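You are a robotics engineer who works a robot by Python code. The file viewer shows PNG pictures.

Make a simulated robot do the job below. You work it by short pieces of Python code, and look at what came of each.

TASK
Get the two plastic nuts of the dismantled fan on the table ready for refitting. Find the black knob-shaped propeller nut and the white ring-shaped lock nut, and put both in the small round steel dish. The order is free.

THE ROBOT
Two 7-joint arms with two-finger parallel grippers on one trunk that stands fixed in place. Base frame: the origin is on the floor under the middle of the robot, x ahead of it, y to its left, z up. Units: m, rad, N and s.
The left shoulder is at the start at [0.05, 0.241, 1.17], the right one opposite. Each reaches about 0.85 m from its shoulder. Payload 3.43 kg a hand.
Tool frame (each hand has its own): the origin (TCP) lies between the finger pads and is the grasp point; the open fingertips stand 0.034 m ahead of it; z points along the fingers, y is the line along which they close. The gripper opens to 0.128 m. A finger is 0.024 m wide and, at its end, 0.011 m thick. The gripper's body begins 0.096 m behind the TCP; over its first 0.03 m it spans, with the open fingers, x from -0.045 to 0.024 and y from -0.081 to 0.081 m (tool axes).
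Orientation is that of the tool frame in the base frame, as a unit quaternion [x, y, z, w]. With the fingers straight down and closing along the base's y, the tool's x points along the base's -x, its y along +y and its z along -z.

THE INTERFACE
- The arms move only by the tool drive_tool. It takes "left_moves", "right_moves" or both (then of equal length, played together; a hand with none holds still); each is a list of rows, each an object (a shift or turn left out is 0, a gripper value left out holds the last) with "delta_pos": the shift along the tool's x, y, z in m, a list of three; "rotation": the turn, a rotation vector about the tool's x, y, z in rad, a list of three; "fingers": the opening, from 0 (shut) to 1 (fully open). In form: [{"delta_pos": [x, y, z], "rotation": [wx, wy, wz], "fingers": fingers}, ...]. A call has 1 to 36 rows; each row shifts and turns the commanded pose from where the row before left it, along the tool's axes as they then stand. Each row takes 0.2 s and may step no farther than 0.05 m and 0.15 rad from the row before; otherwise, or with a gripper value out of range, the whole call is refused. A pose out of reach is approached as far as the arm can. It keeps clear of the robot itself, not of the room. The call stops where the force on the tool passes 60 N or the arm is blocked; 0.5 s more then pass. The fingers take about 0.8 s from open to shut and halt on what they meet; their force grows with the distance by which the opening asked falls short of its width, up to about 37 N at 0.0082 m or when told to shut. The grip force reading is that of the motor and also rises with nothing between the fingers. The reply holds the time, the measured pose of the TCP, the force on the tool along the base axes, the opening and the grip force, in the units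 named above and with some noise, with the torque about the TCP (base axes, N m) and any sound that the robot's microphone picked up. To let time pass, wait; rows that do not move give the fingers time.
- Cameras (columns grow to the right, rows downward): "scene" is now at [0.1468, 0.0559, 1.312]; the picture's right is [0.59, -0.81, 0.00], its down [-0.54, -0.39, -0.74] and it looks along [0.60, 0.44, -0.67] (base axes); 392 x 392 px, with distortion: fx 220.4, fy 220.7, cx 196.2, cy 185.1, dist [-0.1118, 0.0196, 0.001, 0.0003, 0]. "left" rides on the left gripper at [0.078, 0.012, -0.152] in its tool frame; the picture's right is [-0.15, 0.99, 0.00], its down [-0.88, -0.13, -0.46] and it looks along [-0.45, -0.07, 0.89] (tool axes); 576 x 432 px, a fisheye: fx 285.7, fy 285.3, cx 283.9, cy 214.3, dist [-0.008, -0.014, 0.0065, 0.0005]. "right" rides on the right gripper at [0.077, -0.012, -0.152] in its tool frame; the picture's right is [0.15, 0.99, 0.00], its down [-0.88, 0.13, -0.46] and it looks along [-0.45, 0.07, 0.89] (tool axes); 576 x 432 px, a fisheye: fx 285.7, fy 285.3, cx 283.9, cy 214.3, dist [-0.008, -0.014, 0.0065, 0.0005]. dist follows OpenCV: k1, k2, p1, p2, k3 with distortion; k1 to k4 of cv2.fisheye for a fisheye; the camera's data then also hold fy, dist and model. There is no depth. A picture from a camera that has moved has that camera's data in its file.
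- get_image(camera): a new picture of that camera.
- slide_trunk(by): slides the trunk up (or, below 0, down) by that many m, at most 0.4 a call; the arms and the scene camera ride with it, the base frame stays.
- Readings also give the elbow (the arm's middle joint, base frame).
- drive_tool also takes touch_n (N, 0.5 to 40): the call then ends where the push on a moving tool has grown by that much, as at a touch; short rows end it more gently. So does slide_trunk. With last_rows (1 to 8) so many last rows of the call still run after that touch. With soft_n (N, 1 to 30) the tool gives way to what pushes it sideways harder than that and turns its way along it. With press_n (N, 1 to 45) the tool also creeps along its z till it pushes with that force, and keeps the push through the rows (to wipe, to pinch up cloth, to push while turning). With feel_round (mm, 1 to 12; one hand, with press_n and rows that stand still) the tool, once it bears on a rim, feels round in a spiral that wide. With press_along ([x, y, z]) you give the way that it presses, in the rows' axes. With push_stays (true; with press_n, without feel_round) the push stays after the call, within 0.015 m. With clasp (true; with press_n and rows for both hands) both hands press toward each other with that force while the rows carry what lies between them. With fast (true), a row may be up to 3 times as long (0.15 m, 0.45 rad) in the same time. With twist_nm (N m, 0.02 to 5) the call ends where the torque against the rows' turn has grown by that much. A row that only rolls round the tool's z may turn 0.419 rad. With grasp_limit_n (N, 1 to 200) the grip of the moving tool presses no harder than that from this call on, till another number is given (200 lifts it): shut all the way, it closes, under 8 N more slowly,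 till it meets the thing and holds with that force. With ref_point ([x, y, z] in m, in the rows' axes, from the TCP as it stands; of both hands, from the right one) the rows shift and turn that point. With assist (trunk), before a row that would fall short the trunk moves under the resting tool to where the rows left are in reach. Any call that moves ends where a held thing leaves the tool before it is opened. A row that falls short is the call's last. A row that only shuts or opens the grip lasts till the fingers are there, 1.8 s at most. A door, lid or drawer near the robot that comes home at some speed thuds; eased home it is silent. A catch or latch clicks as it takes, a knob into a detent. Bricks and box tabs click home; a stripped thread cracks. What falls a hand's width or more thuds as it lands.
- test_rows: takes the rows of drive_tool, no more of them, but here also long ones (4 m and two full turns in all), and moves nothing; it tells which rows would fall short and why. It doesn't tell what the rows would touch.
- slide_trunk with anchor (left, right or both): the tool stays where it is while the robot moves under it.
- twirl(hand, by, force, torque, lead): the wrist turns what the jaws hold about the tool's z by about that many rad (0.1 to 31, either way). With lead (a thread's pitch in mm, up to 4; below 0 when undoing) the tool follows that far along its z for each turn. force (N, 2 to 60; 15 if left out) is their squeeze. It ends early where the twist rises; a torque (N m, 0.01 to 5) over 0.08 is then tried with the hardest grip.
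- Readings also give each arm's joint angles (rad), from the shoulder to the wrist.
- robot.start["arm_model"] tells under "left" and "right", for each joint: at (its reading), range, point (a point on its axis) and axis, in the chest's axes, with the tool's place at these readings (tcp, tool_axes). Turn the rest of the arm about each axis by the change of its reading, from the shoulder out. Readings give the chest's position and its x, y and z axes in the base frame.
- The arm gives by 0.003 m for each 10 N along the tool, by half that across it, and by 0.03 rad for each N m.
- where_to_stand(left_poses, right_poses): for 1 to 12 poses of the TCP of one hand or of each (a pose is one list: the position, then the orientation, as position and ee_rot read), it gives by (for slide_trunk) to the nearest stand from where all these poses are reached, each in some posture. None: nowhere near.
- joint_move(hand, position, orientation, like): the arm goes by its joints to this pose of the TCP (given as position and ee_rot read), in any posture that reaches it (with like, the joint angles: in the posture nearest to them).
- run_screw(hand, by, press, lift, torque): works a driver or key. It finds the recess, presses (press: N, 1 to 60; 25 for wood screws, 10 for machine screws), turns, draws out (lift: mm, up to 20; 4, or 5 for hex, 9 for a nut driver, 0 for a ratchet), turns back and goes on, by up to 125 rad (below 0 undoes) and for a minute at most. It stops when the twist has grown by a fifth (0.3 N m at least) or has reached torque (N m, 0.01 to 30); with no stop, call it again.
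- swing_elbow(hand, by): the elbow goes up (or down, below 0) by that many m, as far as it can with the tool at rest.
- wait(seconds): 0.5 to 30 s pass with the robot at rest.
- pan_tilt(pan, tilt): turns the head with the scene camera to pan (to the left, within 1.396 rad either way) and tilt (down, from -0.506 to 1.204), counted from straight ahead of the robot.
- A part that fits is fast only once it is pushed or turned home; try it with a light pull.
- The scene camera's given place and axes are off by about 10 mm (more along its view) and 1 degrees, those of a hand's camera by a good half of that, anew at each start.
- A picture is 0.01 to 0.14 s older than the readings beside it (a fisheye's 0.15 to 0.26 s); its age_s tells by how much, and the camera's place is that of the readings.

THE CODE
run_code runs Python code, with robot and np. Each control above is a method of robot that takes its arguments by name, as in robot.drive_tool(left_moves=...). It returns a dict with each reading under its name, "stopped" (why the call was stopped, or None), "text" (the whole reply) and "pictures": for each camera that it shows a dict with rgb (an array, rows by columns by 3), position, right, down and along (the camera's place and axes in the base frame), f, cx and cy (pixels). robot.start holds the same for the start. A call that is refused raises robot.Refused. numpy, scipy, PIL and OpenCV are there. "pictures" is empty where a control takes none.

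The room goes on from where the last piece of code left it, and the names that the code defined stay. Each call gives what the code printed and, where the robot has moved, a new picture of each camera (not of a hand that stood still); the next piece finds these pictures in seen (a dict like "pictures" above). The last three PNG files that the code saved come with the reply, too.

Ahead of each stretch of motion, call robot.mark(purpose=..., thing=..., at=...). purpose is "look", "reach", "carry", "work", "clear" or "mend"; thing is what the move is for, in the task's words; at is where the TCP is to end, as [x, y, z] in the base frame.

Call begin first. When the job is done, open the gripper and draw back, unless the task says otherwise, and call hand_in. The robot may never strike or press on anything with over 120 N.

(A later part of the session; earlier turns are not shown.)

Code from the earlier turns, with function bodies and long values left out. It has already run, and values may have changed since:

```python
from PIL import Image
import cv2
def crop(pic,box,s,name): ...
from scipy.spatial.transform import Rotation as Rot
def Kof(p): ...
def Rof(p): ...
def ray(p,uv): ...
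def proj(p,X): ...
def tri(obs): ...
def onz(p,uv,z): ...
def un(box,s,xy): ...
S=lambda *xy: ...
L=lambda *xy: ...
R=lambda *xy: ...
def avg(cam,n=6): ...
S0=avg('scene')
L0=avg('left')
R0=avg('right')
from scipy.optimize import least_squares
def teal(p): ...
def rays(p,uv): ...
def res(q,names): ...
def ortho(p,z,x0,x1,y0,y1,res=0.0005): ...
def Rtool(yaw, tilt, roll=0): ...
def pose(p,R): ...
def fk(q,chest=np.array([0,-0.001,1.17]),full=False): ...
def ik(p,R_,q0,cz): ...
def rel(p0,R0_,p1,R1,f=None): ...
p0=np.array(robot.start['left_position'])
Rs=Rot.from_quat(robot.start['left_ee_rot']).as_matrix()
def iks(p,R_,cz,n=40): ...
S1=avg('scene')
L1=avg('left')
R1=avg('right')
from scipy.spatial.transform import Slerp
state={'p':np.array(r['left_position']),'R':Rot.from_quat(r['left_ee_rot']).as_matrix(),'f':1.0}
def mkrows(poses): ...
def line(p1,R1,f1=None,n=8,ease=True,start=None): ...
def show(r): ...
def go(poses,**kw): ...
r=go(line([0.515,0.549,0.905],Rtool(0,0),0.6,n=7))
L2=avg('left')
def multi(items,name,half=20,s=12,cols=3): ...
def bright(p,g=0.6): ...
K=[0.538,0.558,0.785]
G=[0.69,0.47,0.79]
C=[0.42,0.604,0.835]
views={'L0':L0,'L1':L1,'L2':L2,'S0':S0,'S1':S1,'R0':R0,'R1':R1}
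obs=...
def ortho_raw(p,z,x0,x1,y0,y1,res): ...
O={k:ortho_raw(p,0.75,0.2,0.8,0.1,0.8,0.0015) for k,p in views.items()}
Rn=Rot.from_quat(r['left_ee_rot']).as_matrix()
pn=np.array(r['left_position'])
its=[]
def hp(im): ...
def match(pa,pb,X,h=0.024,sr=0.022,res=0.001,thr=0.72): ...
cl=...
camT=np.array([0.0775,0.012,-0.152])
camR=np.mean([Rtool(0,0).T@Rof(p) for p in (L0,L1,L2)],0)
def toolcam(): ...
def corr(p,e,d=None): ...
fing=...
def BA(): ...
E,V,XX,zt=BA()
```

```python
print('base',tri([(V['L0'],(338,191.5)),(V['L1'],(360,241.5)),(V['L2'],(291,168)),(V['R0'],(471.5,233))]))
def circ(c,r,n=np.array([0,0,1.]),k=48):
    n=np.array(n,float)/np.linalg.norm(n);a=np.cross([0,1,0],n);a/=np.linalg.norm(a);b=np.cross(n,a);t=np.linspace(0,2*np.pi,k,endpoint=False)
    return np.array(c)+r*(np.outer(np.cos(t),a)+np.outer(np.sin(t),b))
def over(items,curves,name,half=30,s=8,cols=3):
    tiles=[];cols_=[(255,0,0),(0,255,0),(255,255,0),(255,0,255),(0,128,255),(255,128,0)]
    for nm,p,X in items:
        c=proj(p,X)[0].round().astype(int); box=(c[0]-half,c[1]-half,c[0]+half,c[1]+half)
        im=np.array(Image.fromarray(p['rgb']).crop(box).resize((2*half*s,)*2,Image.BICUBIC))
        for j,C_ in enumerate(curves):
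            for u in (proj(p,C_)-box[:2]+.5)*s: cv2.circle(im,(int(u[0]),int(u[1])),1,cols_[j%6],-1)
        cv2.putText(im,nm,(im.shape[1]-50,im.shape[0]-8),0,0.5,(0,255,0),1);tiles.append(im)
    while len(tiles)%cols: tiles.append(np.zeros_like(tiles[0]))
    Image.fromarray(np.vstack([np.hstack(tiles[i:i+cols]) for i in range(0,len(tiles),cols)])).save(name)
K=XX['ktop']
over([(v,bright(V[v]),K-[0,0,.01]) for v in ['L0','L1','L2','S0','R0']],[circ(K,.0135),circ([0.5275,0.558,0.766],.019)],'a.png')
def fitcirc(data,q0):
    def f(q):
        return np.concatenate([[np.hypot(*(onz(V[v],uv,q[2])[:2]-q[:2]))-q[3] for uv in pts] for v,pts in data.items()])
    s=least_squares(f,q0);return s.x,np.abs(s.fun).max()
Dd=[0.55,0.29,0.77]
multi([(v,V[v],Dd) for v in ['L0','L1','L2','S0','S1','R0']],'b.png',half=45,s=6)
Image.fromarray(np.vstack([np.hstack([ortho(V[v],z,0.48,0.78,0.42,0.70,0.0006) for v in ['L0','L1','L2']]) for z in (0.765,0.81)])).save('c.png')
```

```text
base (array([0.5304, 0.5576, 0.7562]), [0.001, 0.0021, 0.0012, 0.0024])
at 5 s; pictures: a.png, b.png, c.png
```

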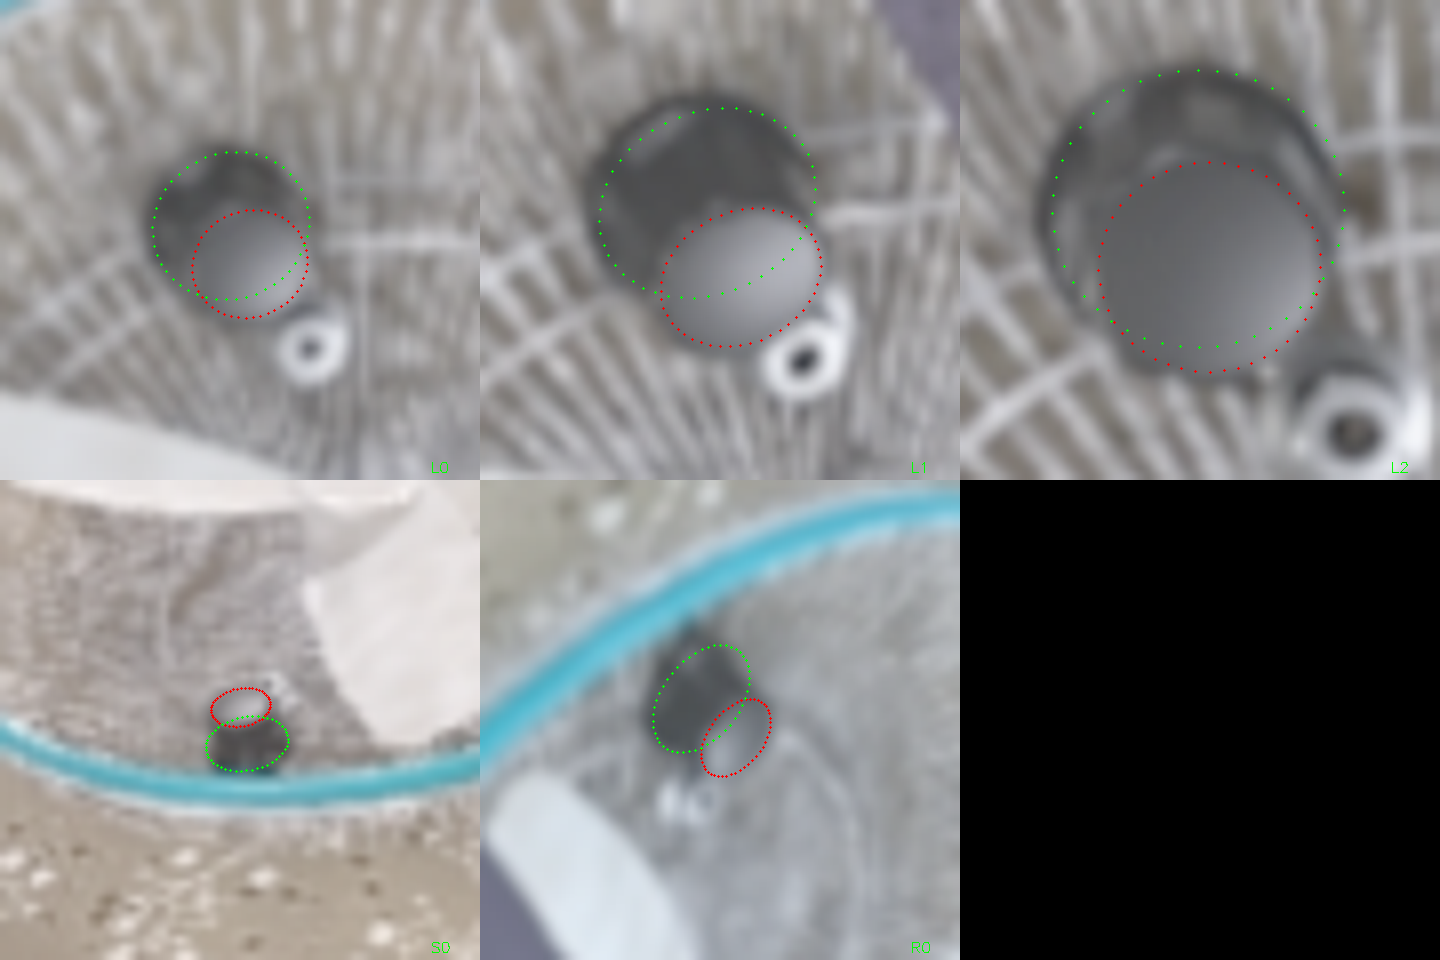

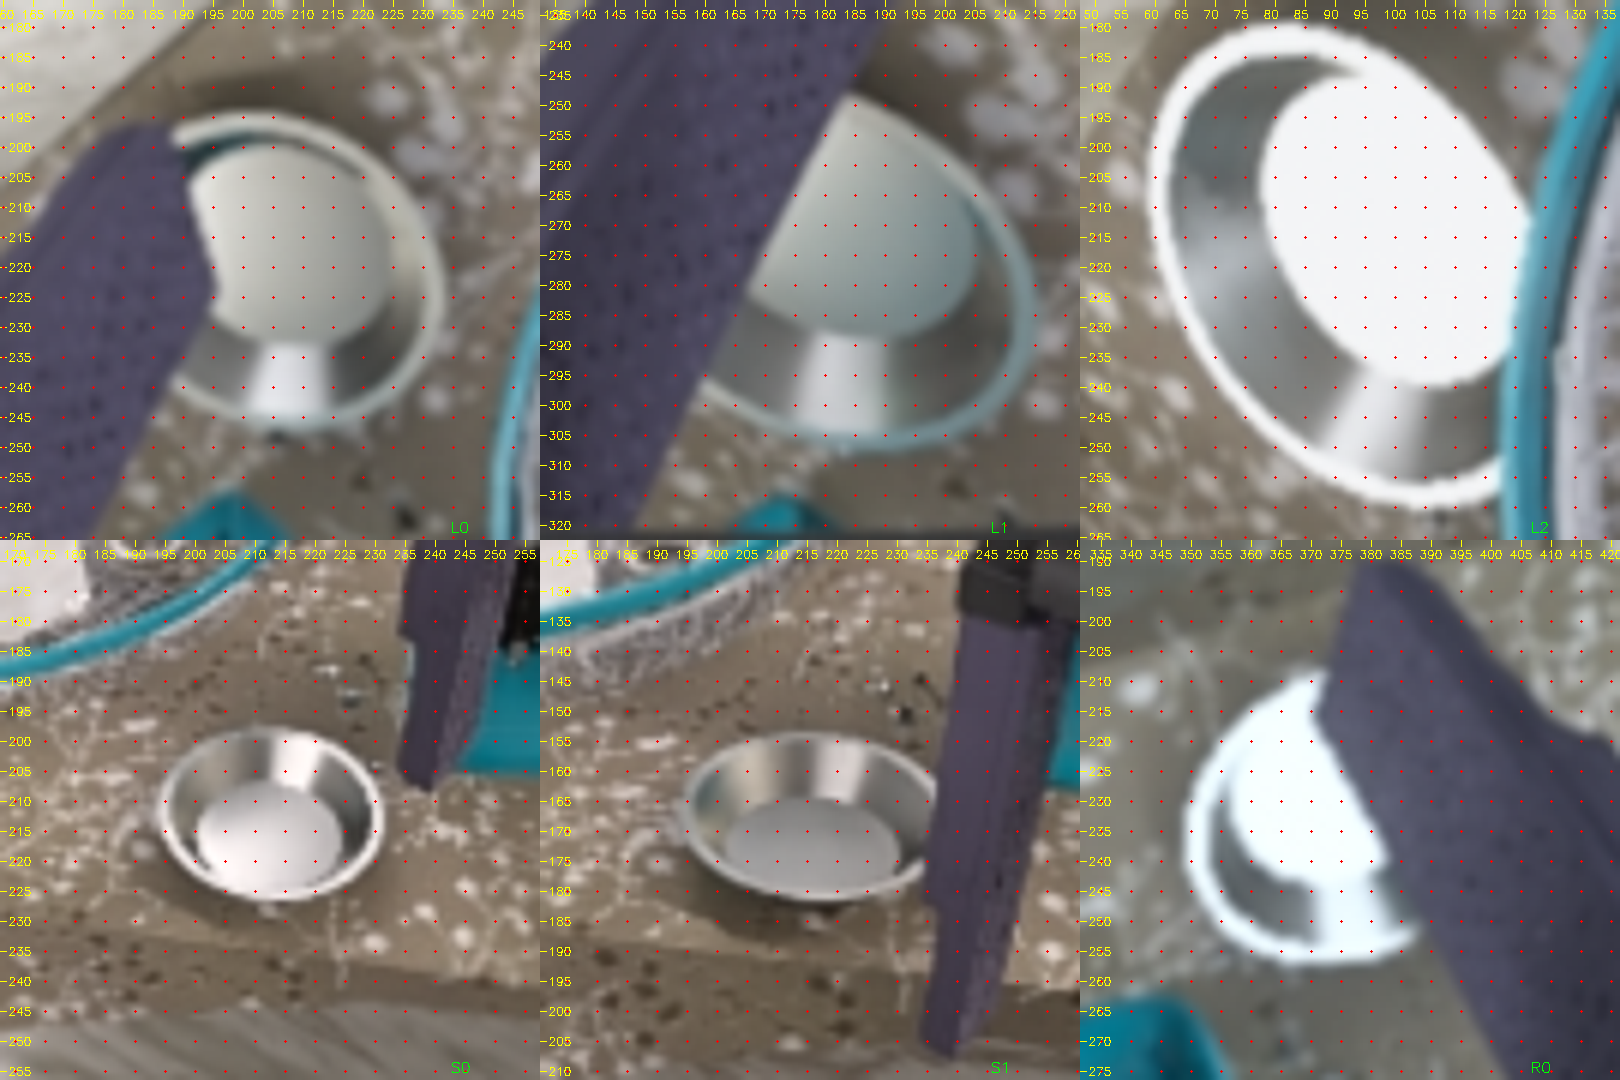

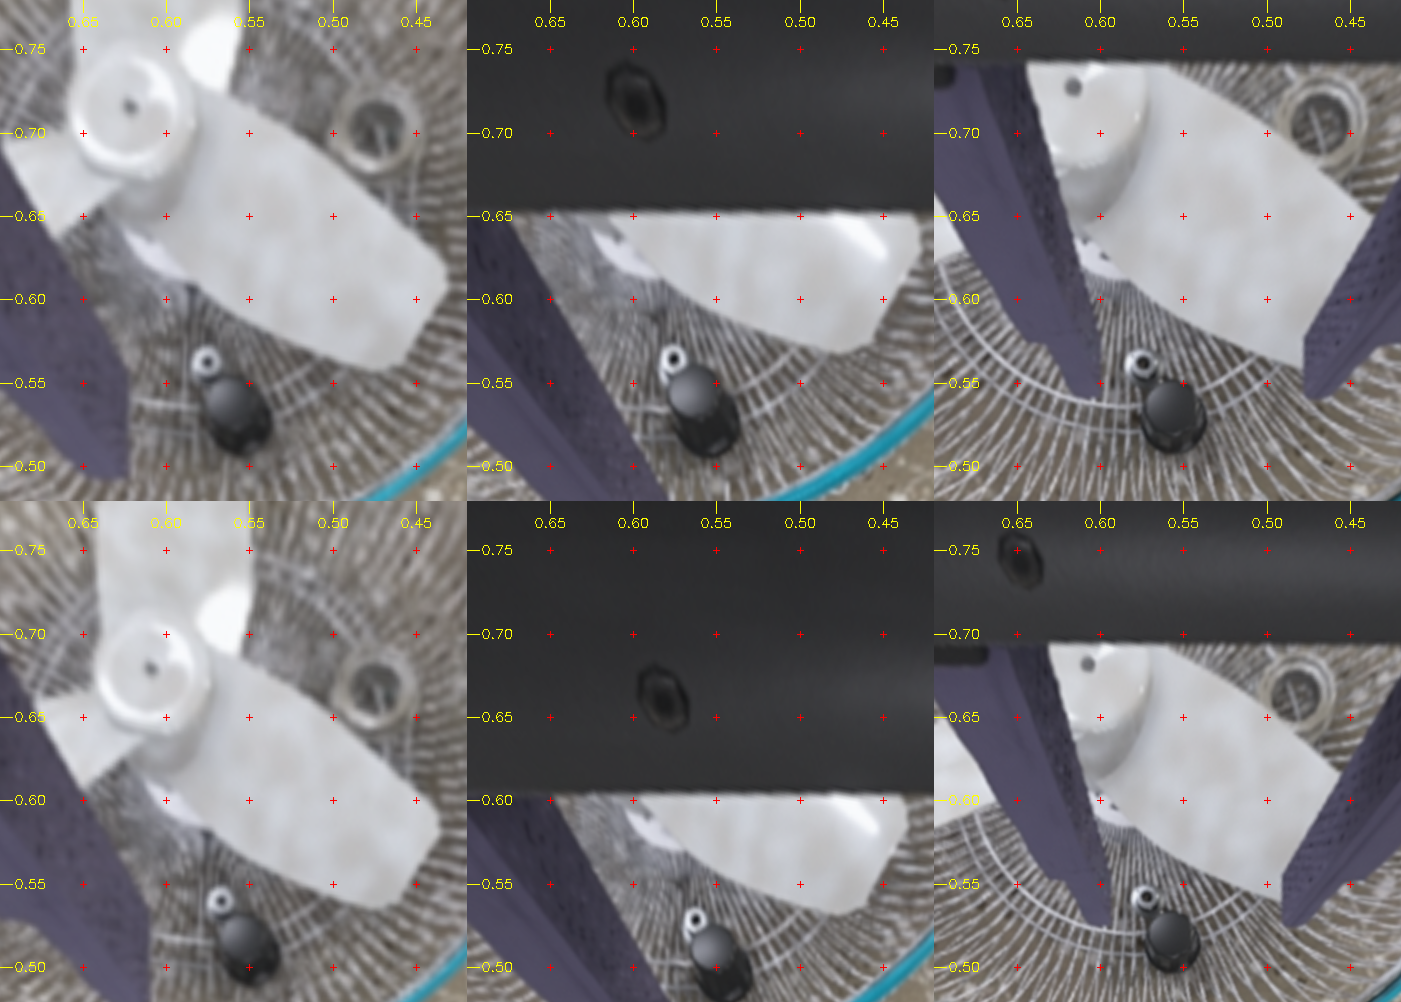

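```python
print('rim',fitcirc({'L0':[(202,193.5),(233.8,225),(209,247.7),(225,204.5)],'L1':[(215,285),(188,307.8),(200,258)],'L2':[(59,205),(85,179.3),(105,260.3),(70,242.5),(112,194)],'S0':[(194,212),(231.7,213),(213,197.6),(214,226.8)],'S1':[(193.7,167),(214,153.5),(218,181.8)],'R0':[(349,237),(372,257.3)]},[.55,.29,.78,.06]))
print('floor',fitcirc({'L0':[(205,199),(224.8,218),(208,232.6)],'L1':[(205.3,273),(187,288.8)],'L2':[(78,206),(107,239.8),(92,188)],'S0':[(200.5,217),(224.6,217),(212,206.8)],'S1':[(201.2,172),(230.4,172.5),(216,164.4)],'R0':[(356.3,228),(373,243.5)]},[.55,.29,.75,.04]))
def now(n=8):
    rs=[robot.get_image(camera='left') for i in range(n)]
    if 'left_position' in rs[0]:
        return np.mean([a['left_position'] for a in rs],0),Rot.from_quat([a['left_ee_rot'] for a in rs]).mean().as_matrix()
    ps=[a['pictures']['left'] for a in rs]
    R_=Rot.from_matrix([Rof(p)@camR.T for p in ps]).mean().as_matrix()
    print('from cam',np.std([p['position'] for p in ps],0))
    return np.mean([p['position'] for p in ps],0)-R_@camT,R_
print(now(),state)
print(L0['position'],L1['position'],L2['position'])
```

```text
rim (array([0.5498, 0.2884, 0.7741, 0.061 ]), np.float64(0.00415076688349509))
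floor (array([0.5499, 0.2888, 0.7507, 0.0397]), np.float64(0.0016168655521351105))
from cam [0. 0. 0.]
(array([0.5153, 0.5478, 0.903 ]), array([[-1.    ,  0.0005, -0.0013],
       [ 0.0005,  1.    ,  0.0016],
       [ 0.0013,  0.0016, -1.    ]])) {'p': array([0.515, 0.549, 0.905]), 'R': array([[-1.,  0.,  0.],
       [ 0.,  1.,  0.],
       [ 0.,  0., -1.]]), 'f': np.float64(0.6)}
[0.3115 0.4823 1.2679] [0.3114 0.4807 1.0877] [0.438  0.5596 1.0551]
at 5 s; pictures: none, as the robot has not moved
```

```python
robot.mark(purpose='reach',thing='black knob-shaped propeller nut',at=[0.528,0.558,0.803])
r=go(line([0.528,0.5585,0.832],Rtool(0,0),0.48,n=5))
L3=avg('left',3)
r=go(line([0.528,0.5585,0.8045],Rtool(0,0),0.48,n=4,ease=False),touch_n=3)
L4=avg('left')
crop(bright(L3,.8),(190,110,390,290),5,'a.png');crop(bright(L4,.8),(190,110,390,290),5,'b.png')
```

```text
stopped None | t 6.6 | p [0.527, 0.5577, 0.829] | q [0.0, 1.0, 0.001, -0.002] | F [0.4, 0.2, 0.6] | T [0.01, -0.02, 0.02] | w 0.0631 0.2 | j [-1.007, 2.327, 0.51, 0.789, 2.279, -1.442, -0.281]
left joints allow a turn about the tool's z of: [2.793, -3.491]
stopped None | t 8.2 | p [0.5268, 0.5576, 0.8021] | q [0.0, 1.0, 0.001, -0.002] | F [0.1, 0.2, -0.3] | T [0.0, 0.03, -0.02] | w 0.0631 0.0 | j [-1.047, 2.309, 0.513, 0.822, 2.274, -1.381, -0.269]
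left joints allow a turn about the tool's z of: [2.793, -3.491]
at 8 s; pictures: scene, left, a.png, b.png
```

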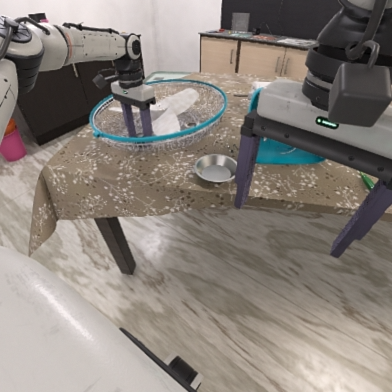

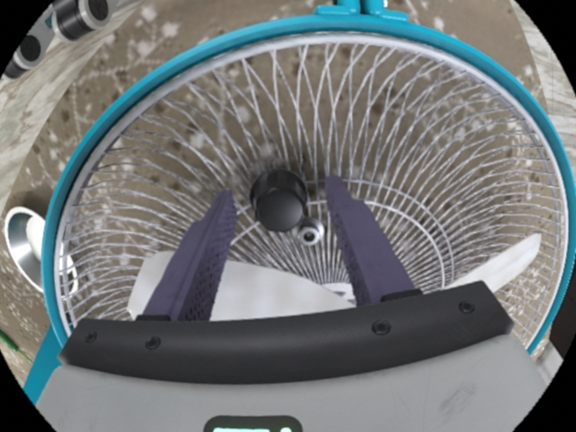

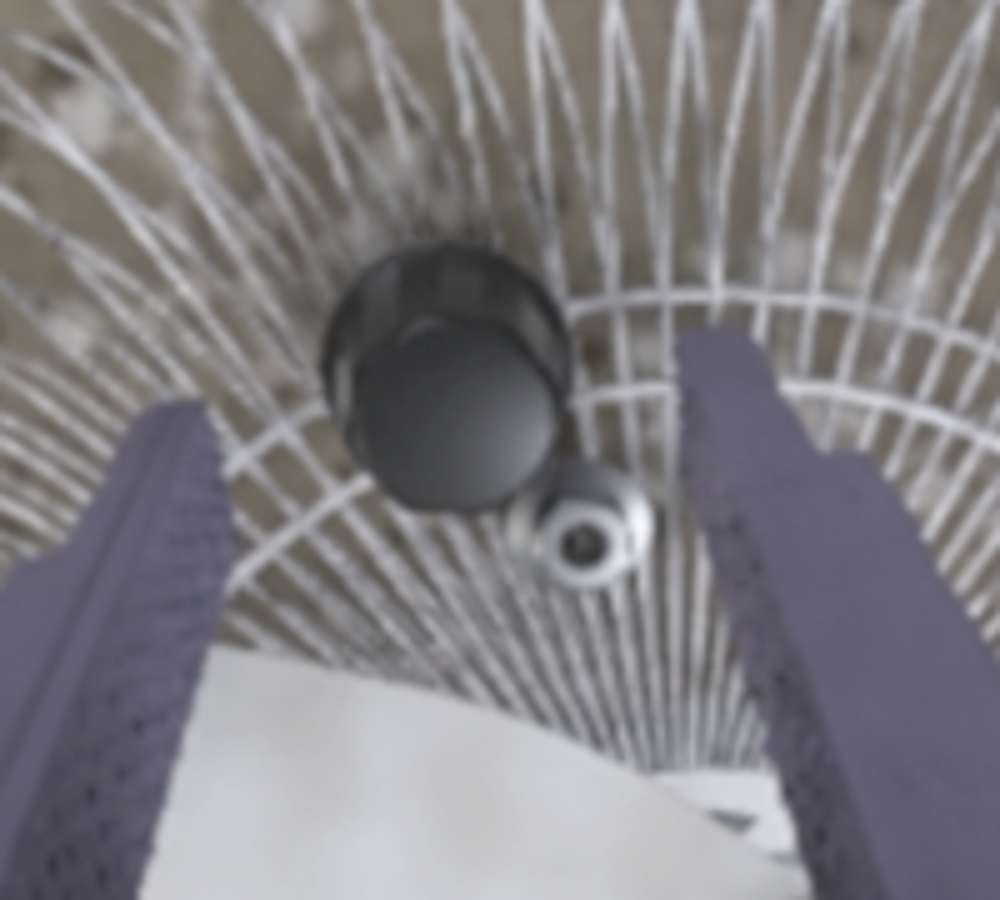

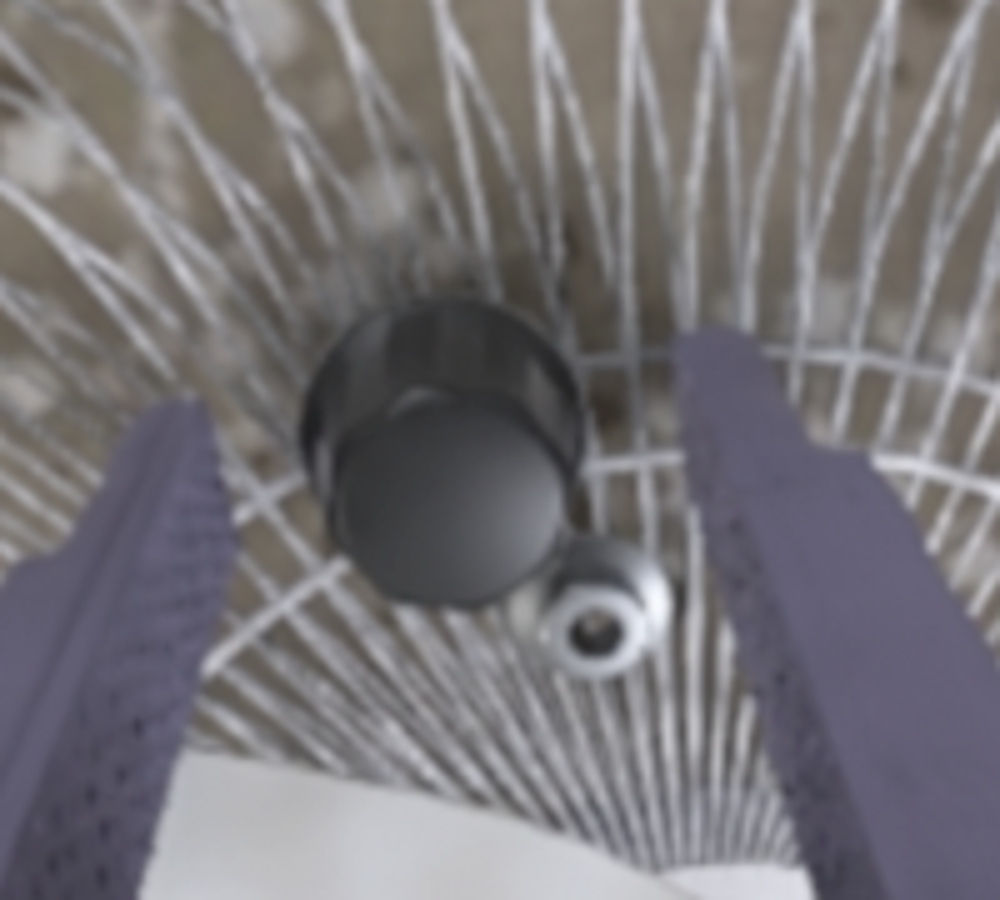

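```python
views.update(L3=L3,L4=L4)
U=lambda *xy:un((190,110),5,xy)
obs['steel'].update(L3=U(583,545),L4=U(594,633))
obs['ktop'].update(L3=U(453,416),L4=U(449,500))
for k in list(obs):
    if k[0]=='c':
        X=XX[k]
        for v in ['L3','L4']:
            u=proj(views[v],X)[0]
            if 10<u[0]<566 and 10<u[1]<400:
                m=match(V['L0'],corr(views[v],E['L']),onz(V['L0'],obs[k]['L0'],0.75),sr=0.01)
                if m:obs[k][v]=m;print(k,v)
E,V,XX,zt=BA()
print('base',fitcirc({'L4':[U(300,440),U(445,296),U(585,430),U(340,340),U(545,338)],'L3':[U(320,370),U(445,240),U(573,362),U(360,277),U(535,276)],'L2':[(272,168),(291,149.3)],'L1':[(345.5,241),(360,228),(349.5,231.7)],'L0':[(327.5,191),(337.5,181.5)],'R0':[(466.5,236),(470,226)]},[.53,.56,.76,.019]))
B=[0.68,0.22,0.87]
multi([(v,V[v],B) for v in ['S0','S1','L0','L2']],'a.png',half=60,s=5,cols=2)
```

```text
c2 L3
c3 L3
rms 0.3779777858527518 table 0.7494598588717855 gap 0.0006499961655302914 {'L': array([ 0.0022, -0.0019,  0.0044,  0.0082,  0.0014, -0.0013]), 'S': array([-0.0027,  0.0026,  0.0024, -0.0089, -0.0027, -0.0045]), 'R': array([-0.0063, -0.0008, -0.0045, -0.003 ,  0.0032, -0.0009])}
steel [0.5597 0.5744 0.77  ]
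ktop [0.5276 0.5581 0.7869]
hub [0.6662 0.6048 0.8248]
ring [0.686  0.4748 0.7839]
screw [0.4152 0.5982 0.8267]
base (array([0.5287, 0.5565, 0.7556, 0.0197]), np.float64(0.005453348070927833))
at 8 s; pictures: a.png
```

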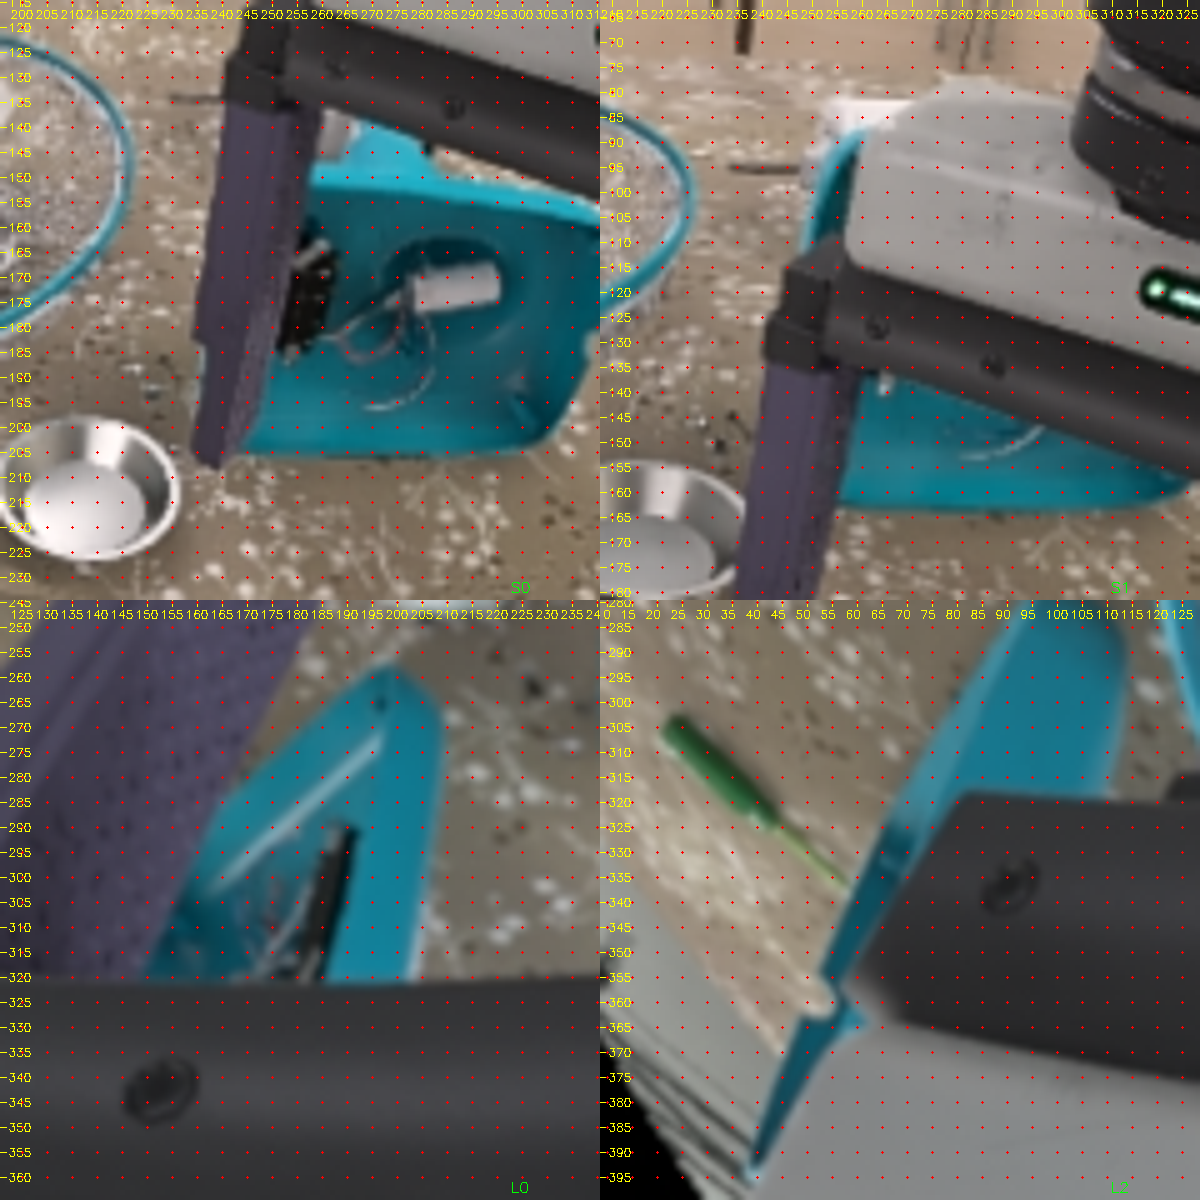

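```python
r=go([(state['p'],state['R'],0.0)],grasp_limit_n=14)
a=onz(V['S0'],(245,205.3),.75);b=onz(V['S0'],(295,205.3),.75);print(a,b,onz(V['S1'],(257,163),.75),onz(V['S1'],(305,163.5),.75))
# lean of the base's open face
t=(b-a)/np.linalg.norm(b-a);h=np.cross([0,0,1],t);print(t,h)
for lean in (0,5,10,15):
    up=np.cos(np.radians(lean))*np.array([0,0,1])+np.sin(np.radians(lean))*h;n=np.cross(t,up)
    def hit(v,uv):
        o,d=ray(V[v],uv);return o+d*((a-o)@n)/(d@n)
    print(lean,hit('S0',(258,152)),hit('S0',(312,159)),hit('S1',(260,89)),hit('S1',(250,110)),hit('L0',(186,320)))
L5=avg('left');crop(bright(L5,.8),(190,110,390,290),5,'a.png')
```

```text
stopped None | t 10.7 | p [0.5267, 0.5578, 0.802] | q [0.0, 1.0, 0.001, -0.001] | F [0.2, 0.4, -0.2] | T [0.0, 0.01, 0.0] | w 0.0384 10.7 | j [-1.047, 2.309, 0.513, 0.822, 2.274, -1.381, -0.269]
left joints allow a turn about the tool's z of: [2.793, -3.491]
[0.6553 0.2242 0.75  ] [0.7594 0.0806 0.75  ] [0.6601 0.2183 0.75  ] [0.7462 0.1016 0.75  ]
[ 0.5871 -0.8095  0.    ] [ 0.8095  0.5871 -0.    ]
0 [0.6575 0.2211 0.9683] [0.754  0.0881 0.9478] [0.6421 0.2424 0.9613] [0.633  0.255  0.9097] [0.6057 0.2925 0.9846]
5 [0.6756 0.2269 0.9563] [0.7734 0.0891 0.9363] [0.6596 0.2489 0.9554] [0.6458 0.2602 0.904 ] [0.646  0.2662 0.9463]
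10 [0.6921 0.2321 0.9454] [0.791  0.0899 0.9259] [0.6764 0.2551 0.9498] [0.658  0.2651 0.8985] [0.6754 0.2469 0.9183]
15 [0.7073 0.237  0.9353] [0.8071 0.0907 0.9163] [0.6928 0.2612 0.9443] [0.6697 0.2698 0.8933] [0.6981 0.2321 0.8968]
at 11 s; pictures: scene, left, a.png
```

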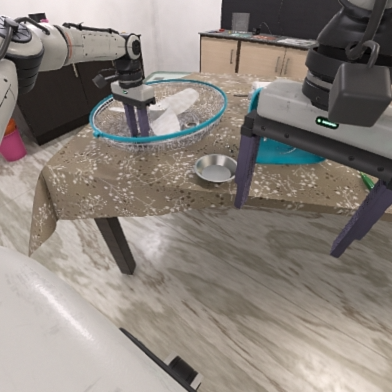

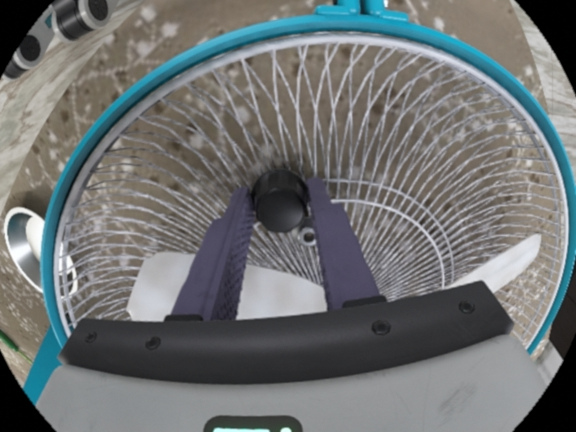

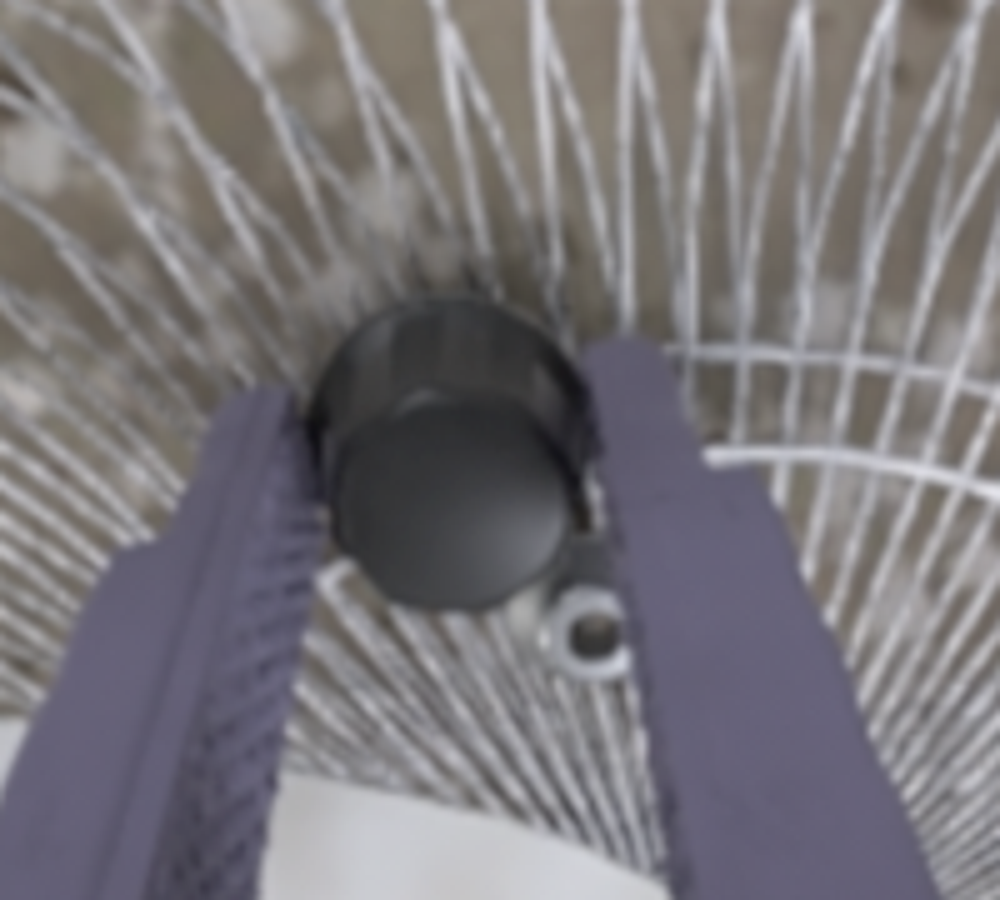

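```python
from scipy.interpolate import BSpline
def curve(ctrl,R1,f1=None,n=16,rs=(0,1),fs=(0,1)):
    C_=np.array([state['p']]+[np.array(c,float) for c in ctrl]);k=min(2,len(C_)-1)
    kn=np.r_[[0]*k,np.linspace(0,1,len(C_)-k+1),[1]*k];pts=BSpline(kn,C_,k)(np.linspace(0,1,400))
    L_=np.r_[0,np.cumsum(np.linalg.norm(np.diff(pts,axis=0),axis=1))];L_/=L_[-1]
    sl=Slerp([0,1],Rot.from_matrix([state['R'],R1]));f=state['f'];f1=f if f1 is None else f1;out=[]
    for i in range(1,n+1):
        s=(1-np.cos(np.pi*i/n))/2
        w=lambda ab:float(np.clip((s-ab[0])/(ab[1]-ab[0]),0,1))
        out.append((np.array([np.interp(s,L_,pts[:,j]) for j in range(3)]),sl(w(rs)).as_matrix(),f+(f1-f)*w(fs)))
    return out
robot.mark(purpose='carry',thing='black knob-shaped propeller nut',at=[0.567,0.289,0.796])
ps=curve([(0.527,0.5585,0.915),(0.547,0.42,0.92),(0.567,0.29,0.915),(0.567,0.29,0.835)],Rtool(0,0),n=18)
print(np.array([p[0] for p in ps]))
r=go(ps)
L6=avg('left');S6=avg('scene')
crop(L6,(170,90,400,300),4,'a.png');crop(S6,(150,20,300,200),6,'b.png')
```

```text
[[0.528  0.5585 0.8076]
 [0.5279 0.5583 0.8167]
 [0.5279 0.5573 0.8316]
 [0.5282 0.5545 0.8516]
 [0.529  0.5475 0.8755]
 [0.5309 0.5322 0.8997]
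 [0.5347 0.505  0.9153]
 [0.5396 0.4715 0.9181]
 [0.5447 0.4367 0.9187]
 [0.5499 0.4019 0.9186]
 [0.555  0.3683 0.918 ]
 [0.5598 0.3369 0.915 ]
 [0.5636 0.3118 0.9017]
 [0.5658 0.2979 0.8813]
 [0.5667 0.2922 0.862 ]
 [0.5669 0.2904 0.8472]
 [0.567  0.29   0.8381]
 [0.567  0.29   0.835 ]]
stopped None | t 14.6 | p [0.5669, 0.2888, 0.8326] | q [-0.001, 1.0, -0.001, -0.001] | F [-0.1, -0.5, 0.5] | T [-0.01, 0.01, 0.04] | w 0.0384 11.4 | j [-1.07, 2.553, 0.911, 1.206, 2.093, -1.408, 0.438]
left joints allow a turn about the tool's z of: [3.491, -2.443]
at 15 s; pictures: scene, left, a.png, b.png
```

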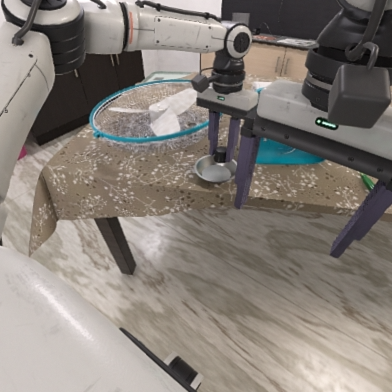

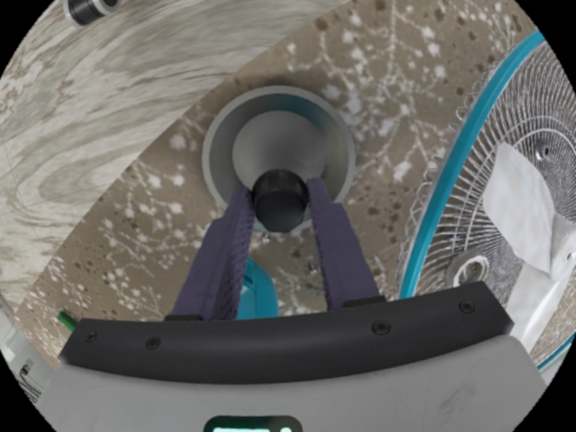

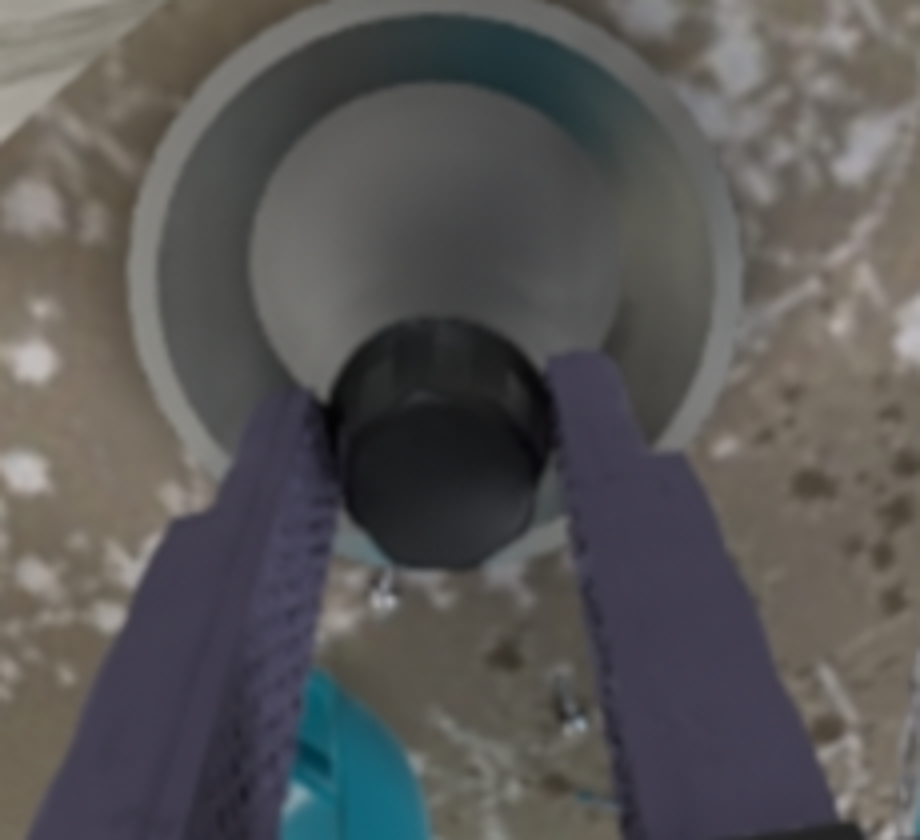

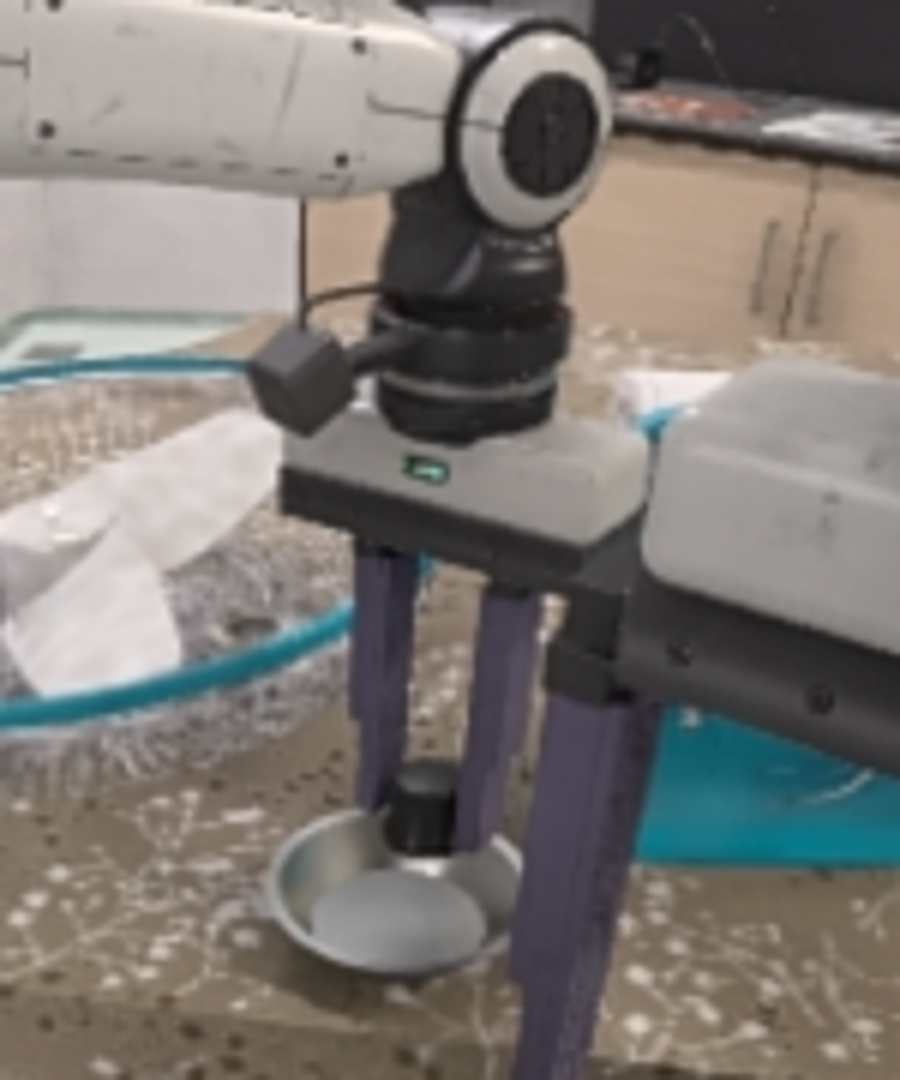

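```python
views['L6']=L6;V['L6']=corr(L6,E['L'])
U=lambda *xy:un((170,90),4,xy)
rimd={'L6':[U(128,280),U(743,275),U(500,563),U(200,98),(277,86)],'L0':[(202,193.5),(233.8,225),(209,247.7)],'L1':[(215,285),(188,307.8),(200,258)],'L2':[(59,205),(85,179.3),(105,260.3)],'S0':[(194,212),(231.7,213),(213,197.6),(214,226.8)],'S1':[(193.7,167),(214,153.5),(218,181.8)],'R0':[(349,237),(372,257.3)]}
flod={'L6':[U(250,265),U(435,82),U(620,255)],'L0':[(205,199),(224.8,218),(208,232.6)],'L1':[(205.3,273),(187,288.8)],'L2':[(78,206),(107,239.8),(92,188)],'S0':[(200.5,217),(224.6,217),(212,206.8)],'S1':[(201.2,172),(230.4,172.5),(216,164.4)],'R0':[(356.3,228),(373,243.5)]}
print(fitcirc(rimd,[.55,.29,.78,.06]),fitcirc(flod,[.55,.29,.75,.04]))
G=XX['ring']
multi([('L6',V['L6'],G)],'a.png',half=45,s=12,cols=1)
multi([('L6',V['L6'],XX['hub']),('L6',V['L6'],XX['steel'])],'b.png',half=20,s=12,cols=2)
Image.fromarray(ortho(V['L6'],0.751,0.47,0.67,0.19,0.39,0.00025)).save('c.png')
print(proj(V['L6'],[G,XX['hub'],XX['steel']]))
```

```text
(array([0.5506, 0.2891, 0.7723, 0.0602]), np.float64(0.0028954509373776277)) (array([0.5498, 0.2888, 0.7502, 0.0394]), np.float64(0.002156186678958137))
[[470.4804 274.0908]
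 [569.5363 256.1666]
 [545.9778 150.8903]]
at 15 s; pictures: a.png, b.png, c.png
```

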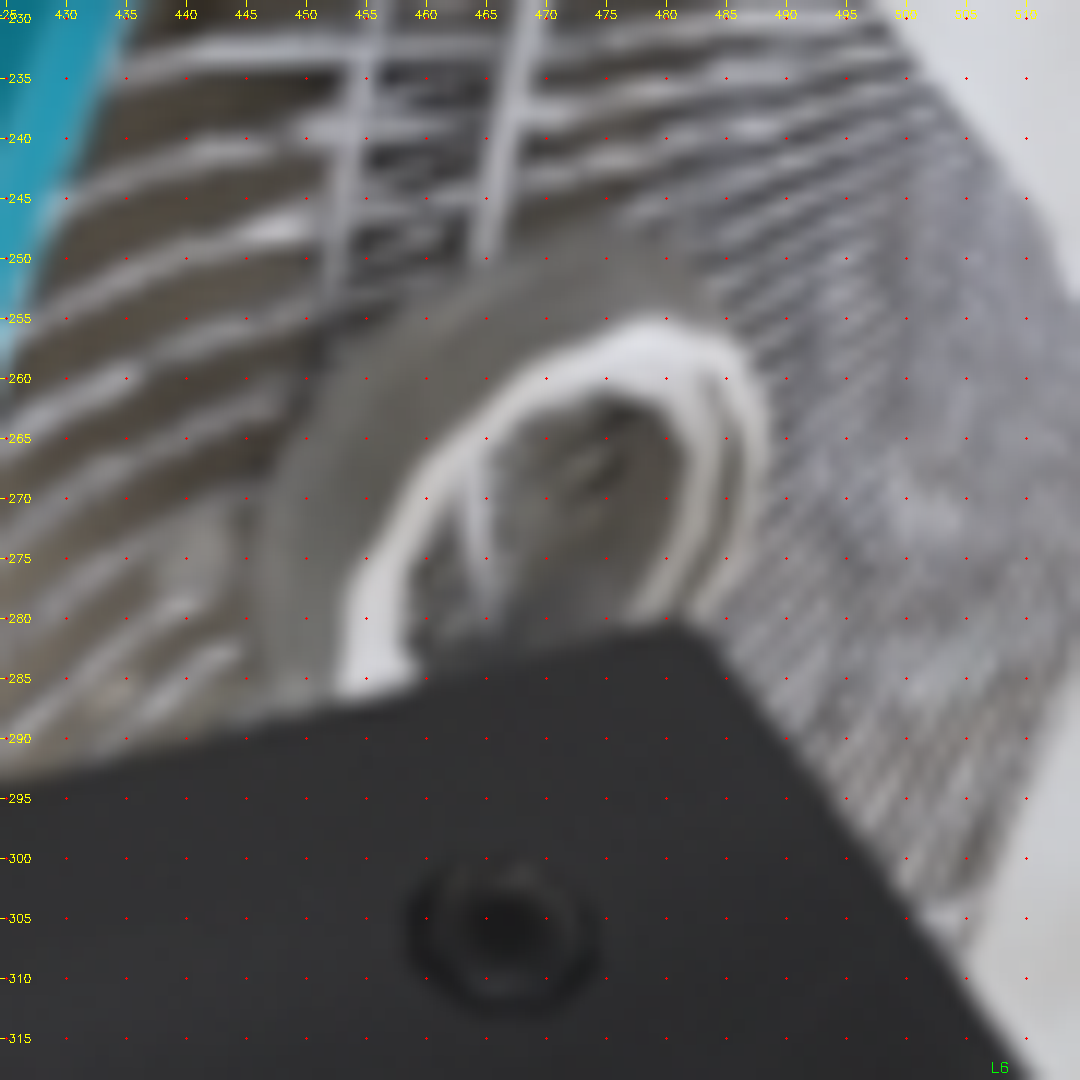

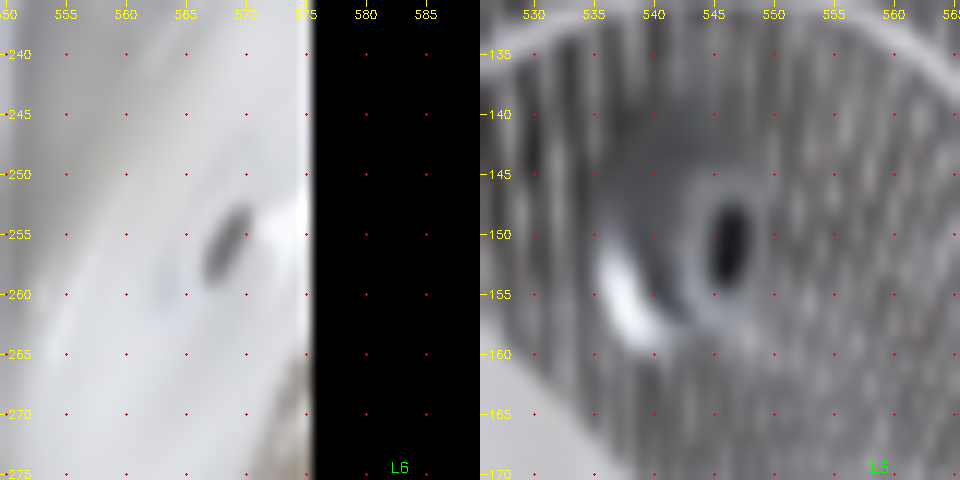

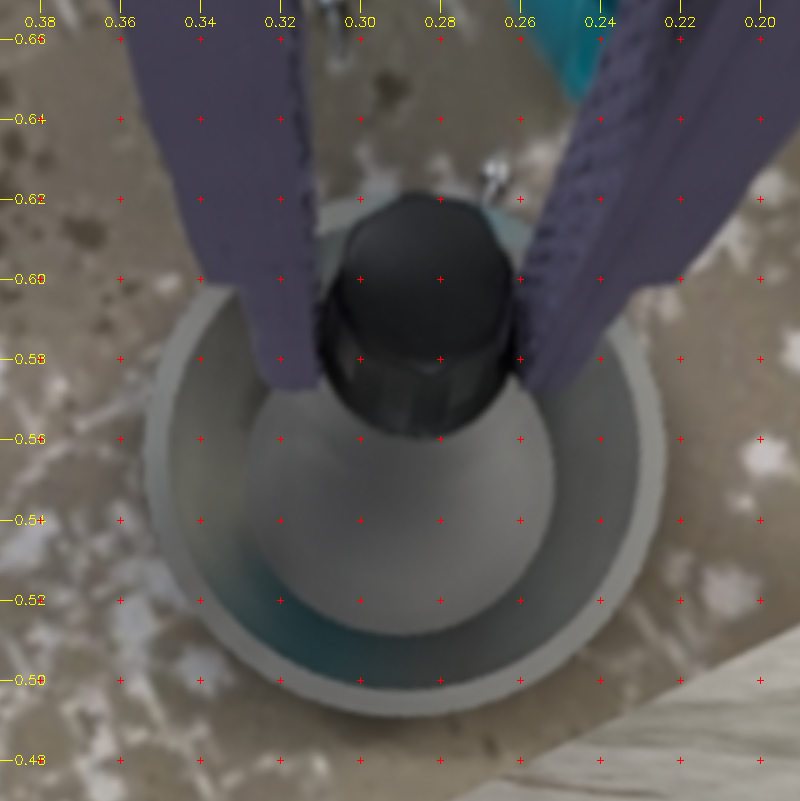

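```python
o,d=ray(corr(S6,E['S']),un((150,20),6,(425,855)));hd=np.linalg.norm(np.array([.568,.289])-o[:2])-0.0195
zb=o[2]+d[2]*hd/np.linalg.norm(d[:2]);print('knob bottom below TCP',0.8326-zb)
zs=[0.830,0.825,0.820,0.815,0.810,0.806,0.803,0.801,0.7995,0.798,0.7965,0.795,0.7935,0.792,0.791]
r=go([(np.array([0.567,0.29,z]),Rtool(0,0),0.0) for z in zs],touch_n=2)
L7=avg('left');S7=avg('scene')
crop(L7,(170,80,400,290),4,'a.png');crop(S7,(170,110,270,200),9,'b.png')
```

```text
knob bottom below TCP 0.04158858345714489
stopped stopped in row 12 (left hand): the force on the tool changed by as much as was asked; the commanded pose now lies on the row's line, as far along as the tool got | t 17.4 | p [0.5669, 0.2885, 0.7949] | q [-0.001, 1.0, 0.0, -0.001] | F [-0.2, -0.3, 1.3] | T [0.02, 0.01, -0.01] | w 0.0384 11.7 | j [-1.122, 2.548, 0.892, 1.232, 2.07, -1.333, 0.452]
left joints allow a turn about the tool's z of: [3.491, -2.443]
stopped in row 12 (left hand): the force on the tool changed by as much as was asked; the commanded pose now lies on the row's line, as far along as the tool got
at 18 s; pictures: scene, left, a.png, b.png
```

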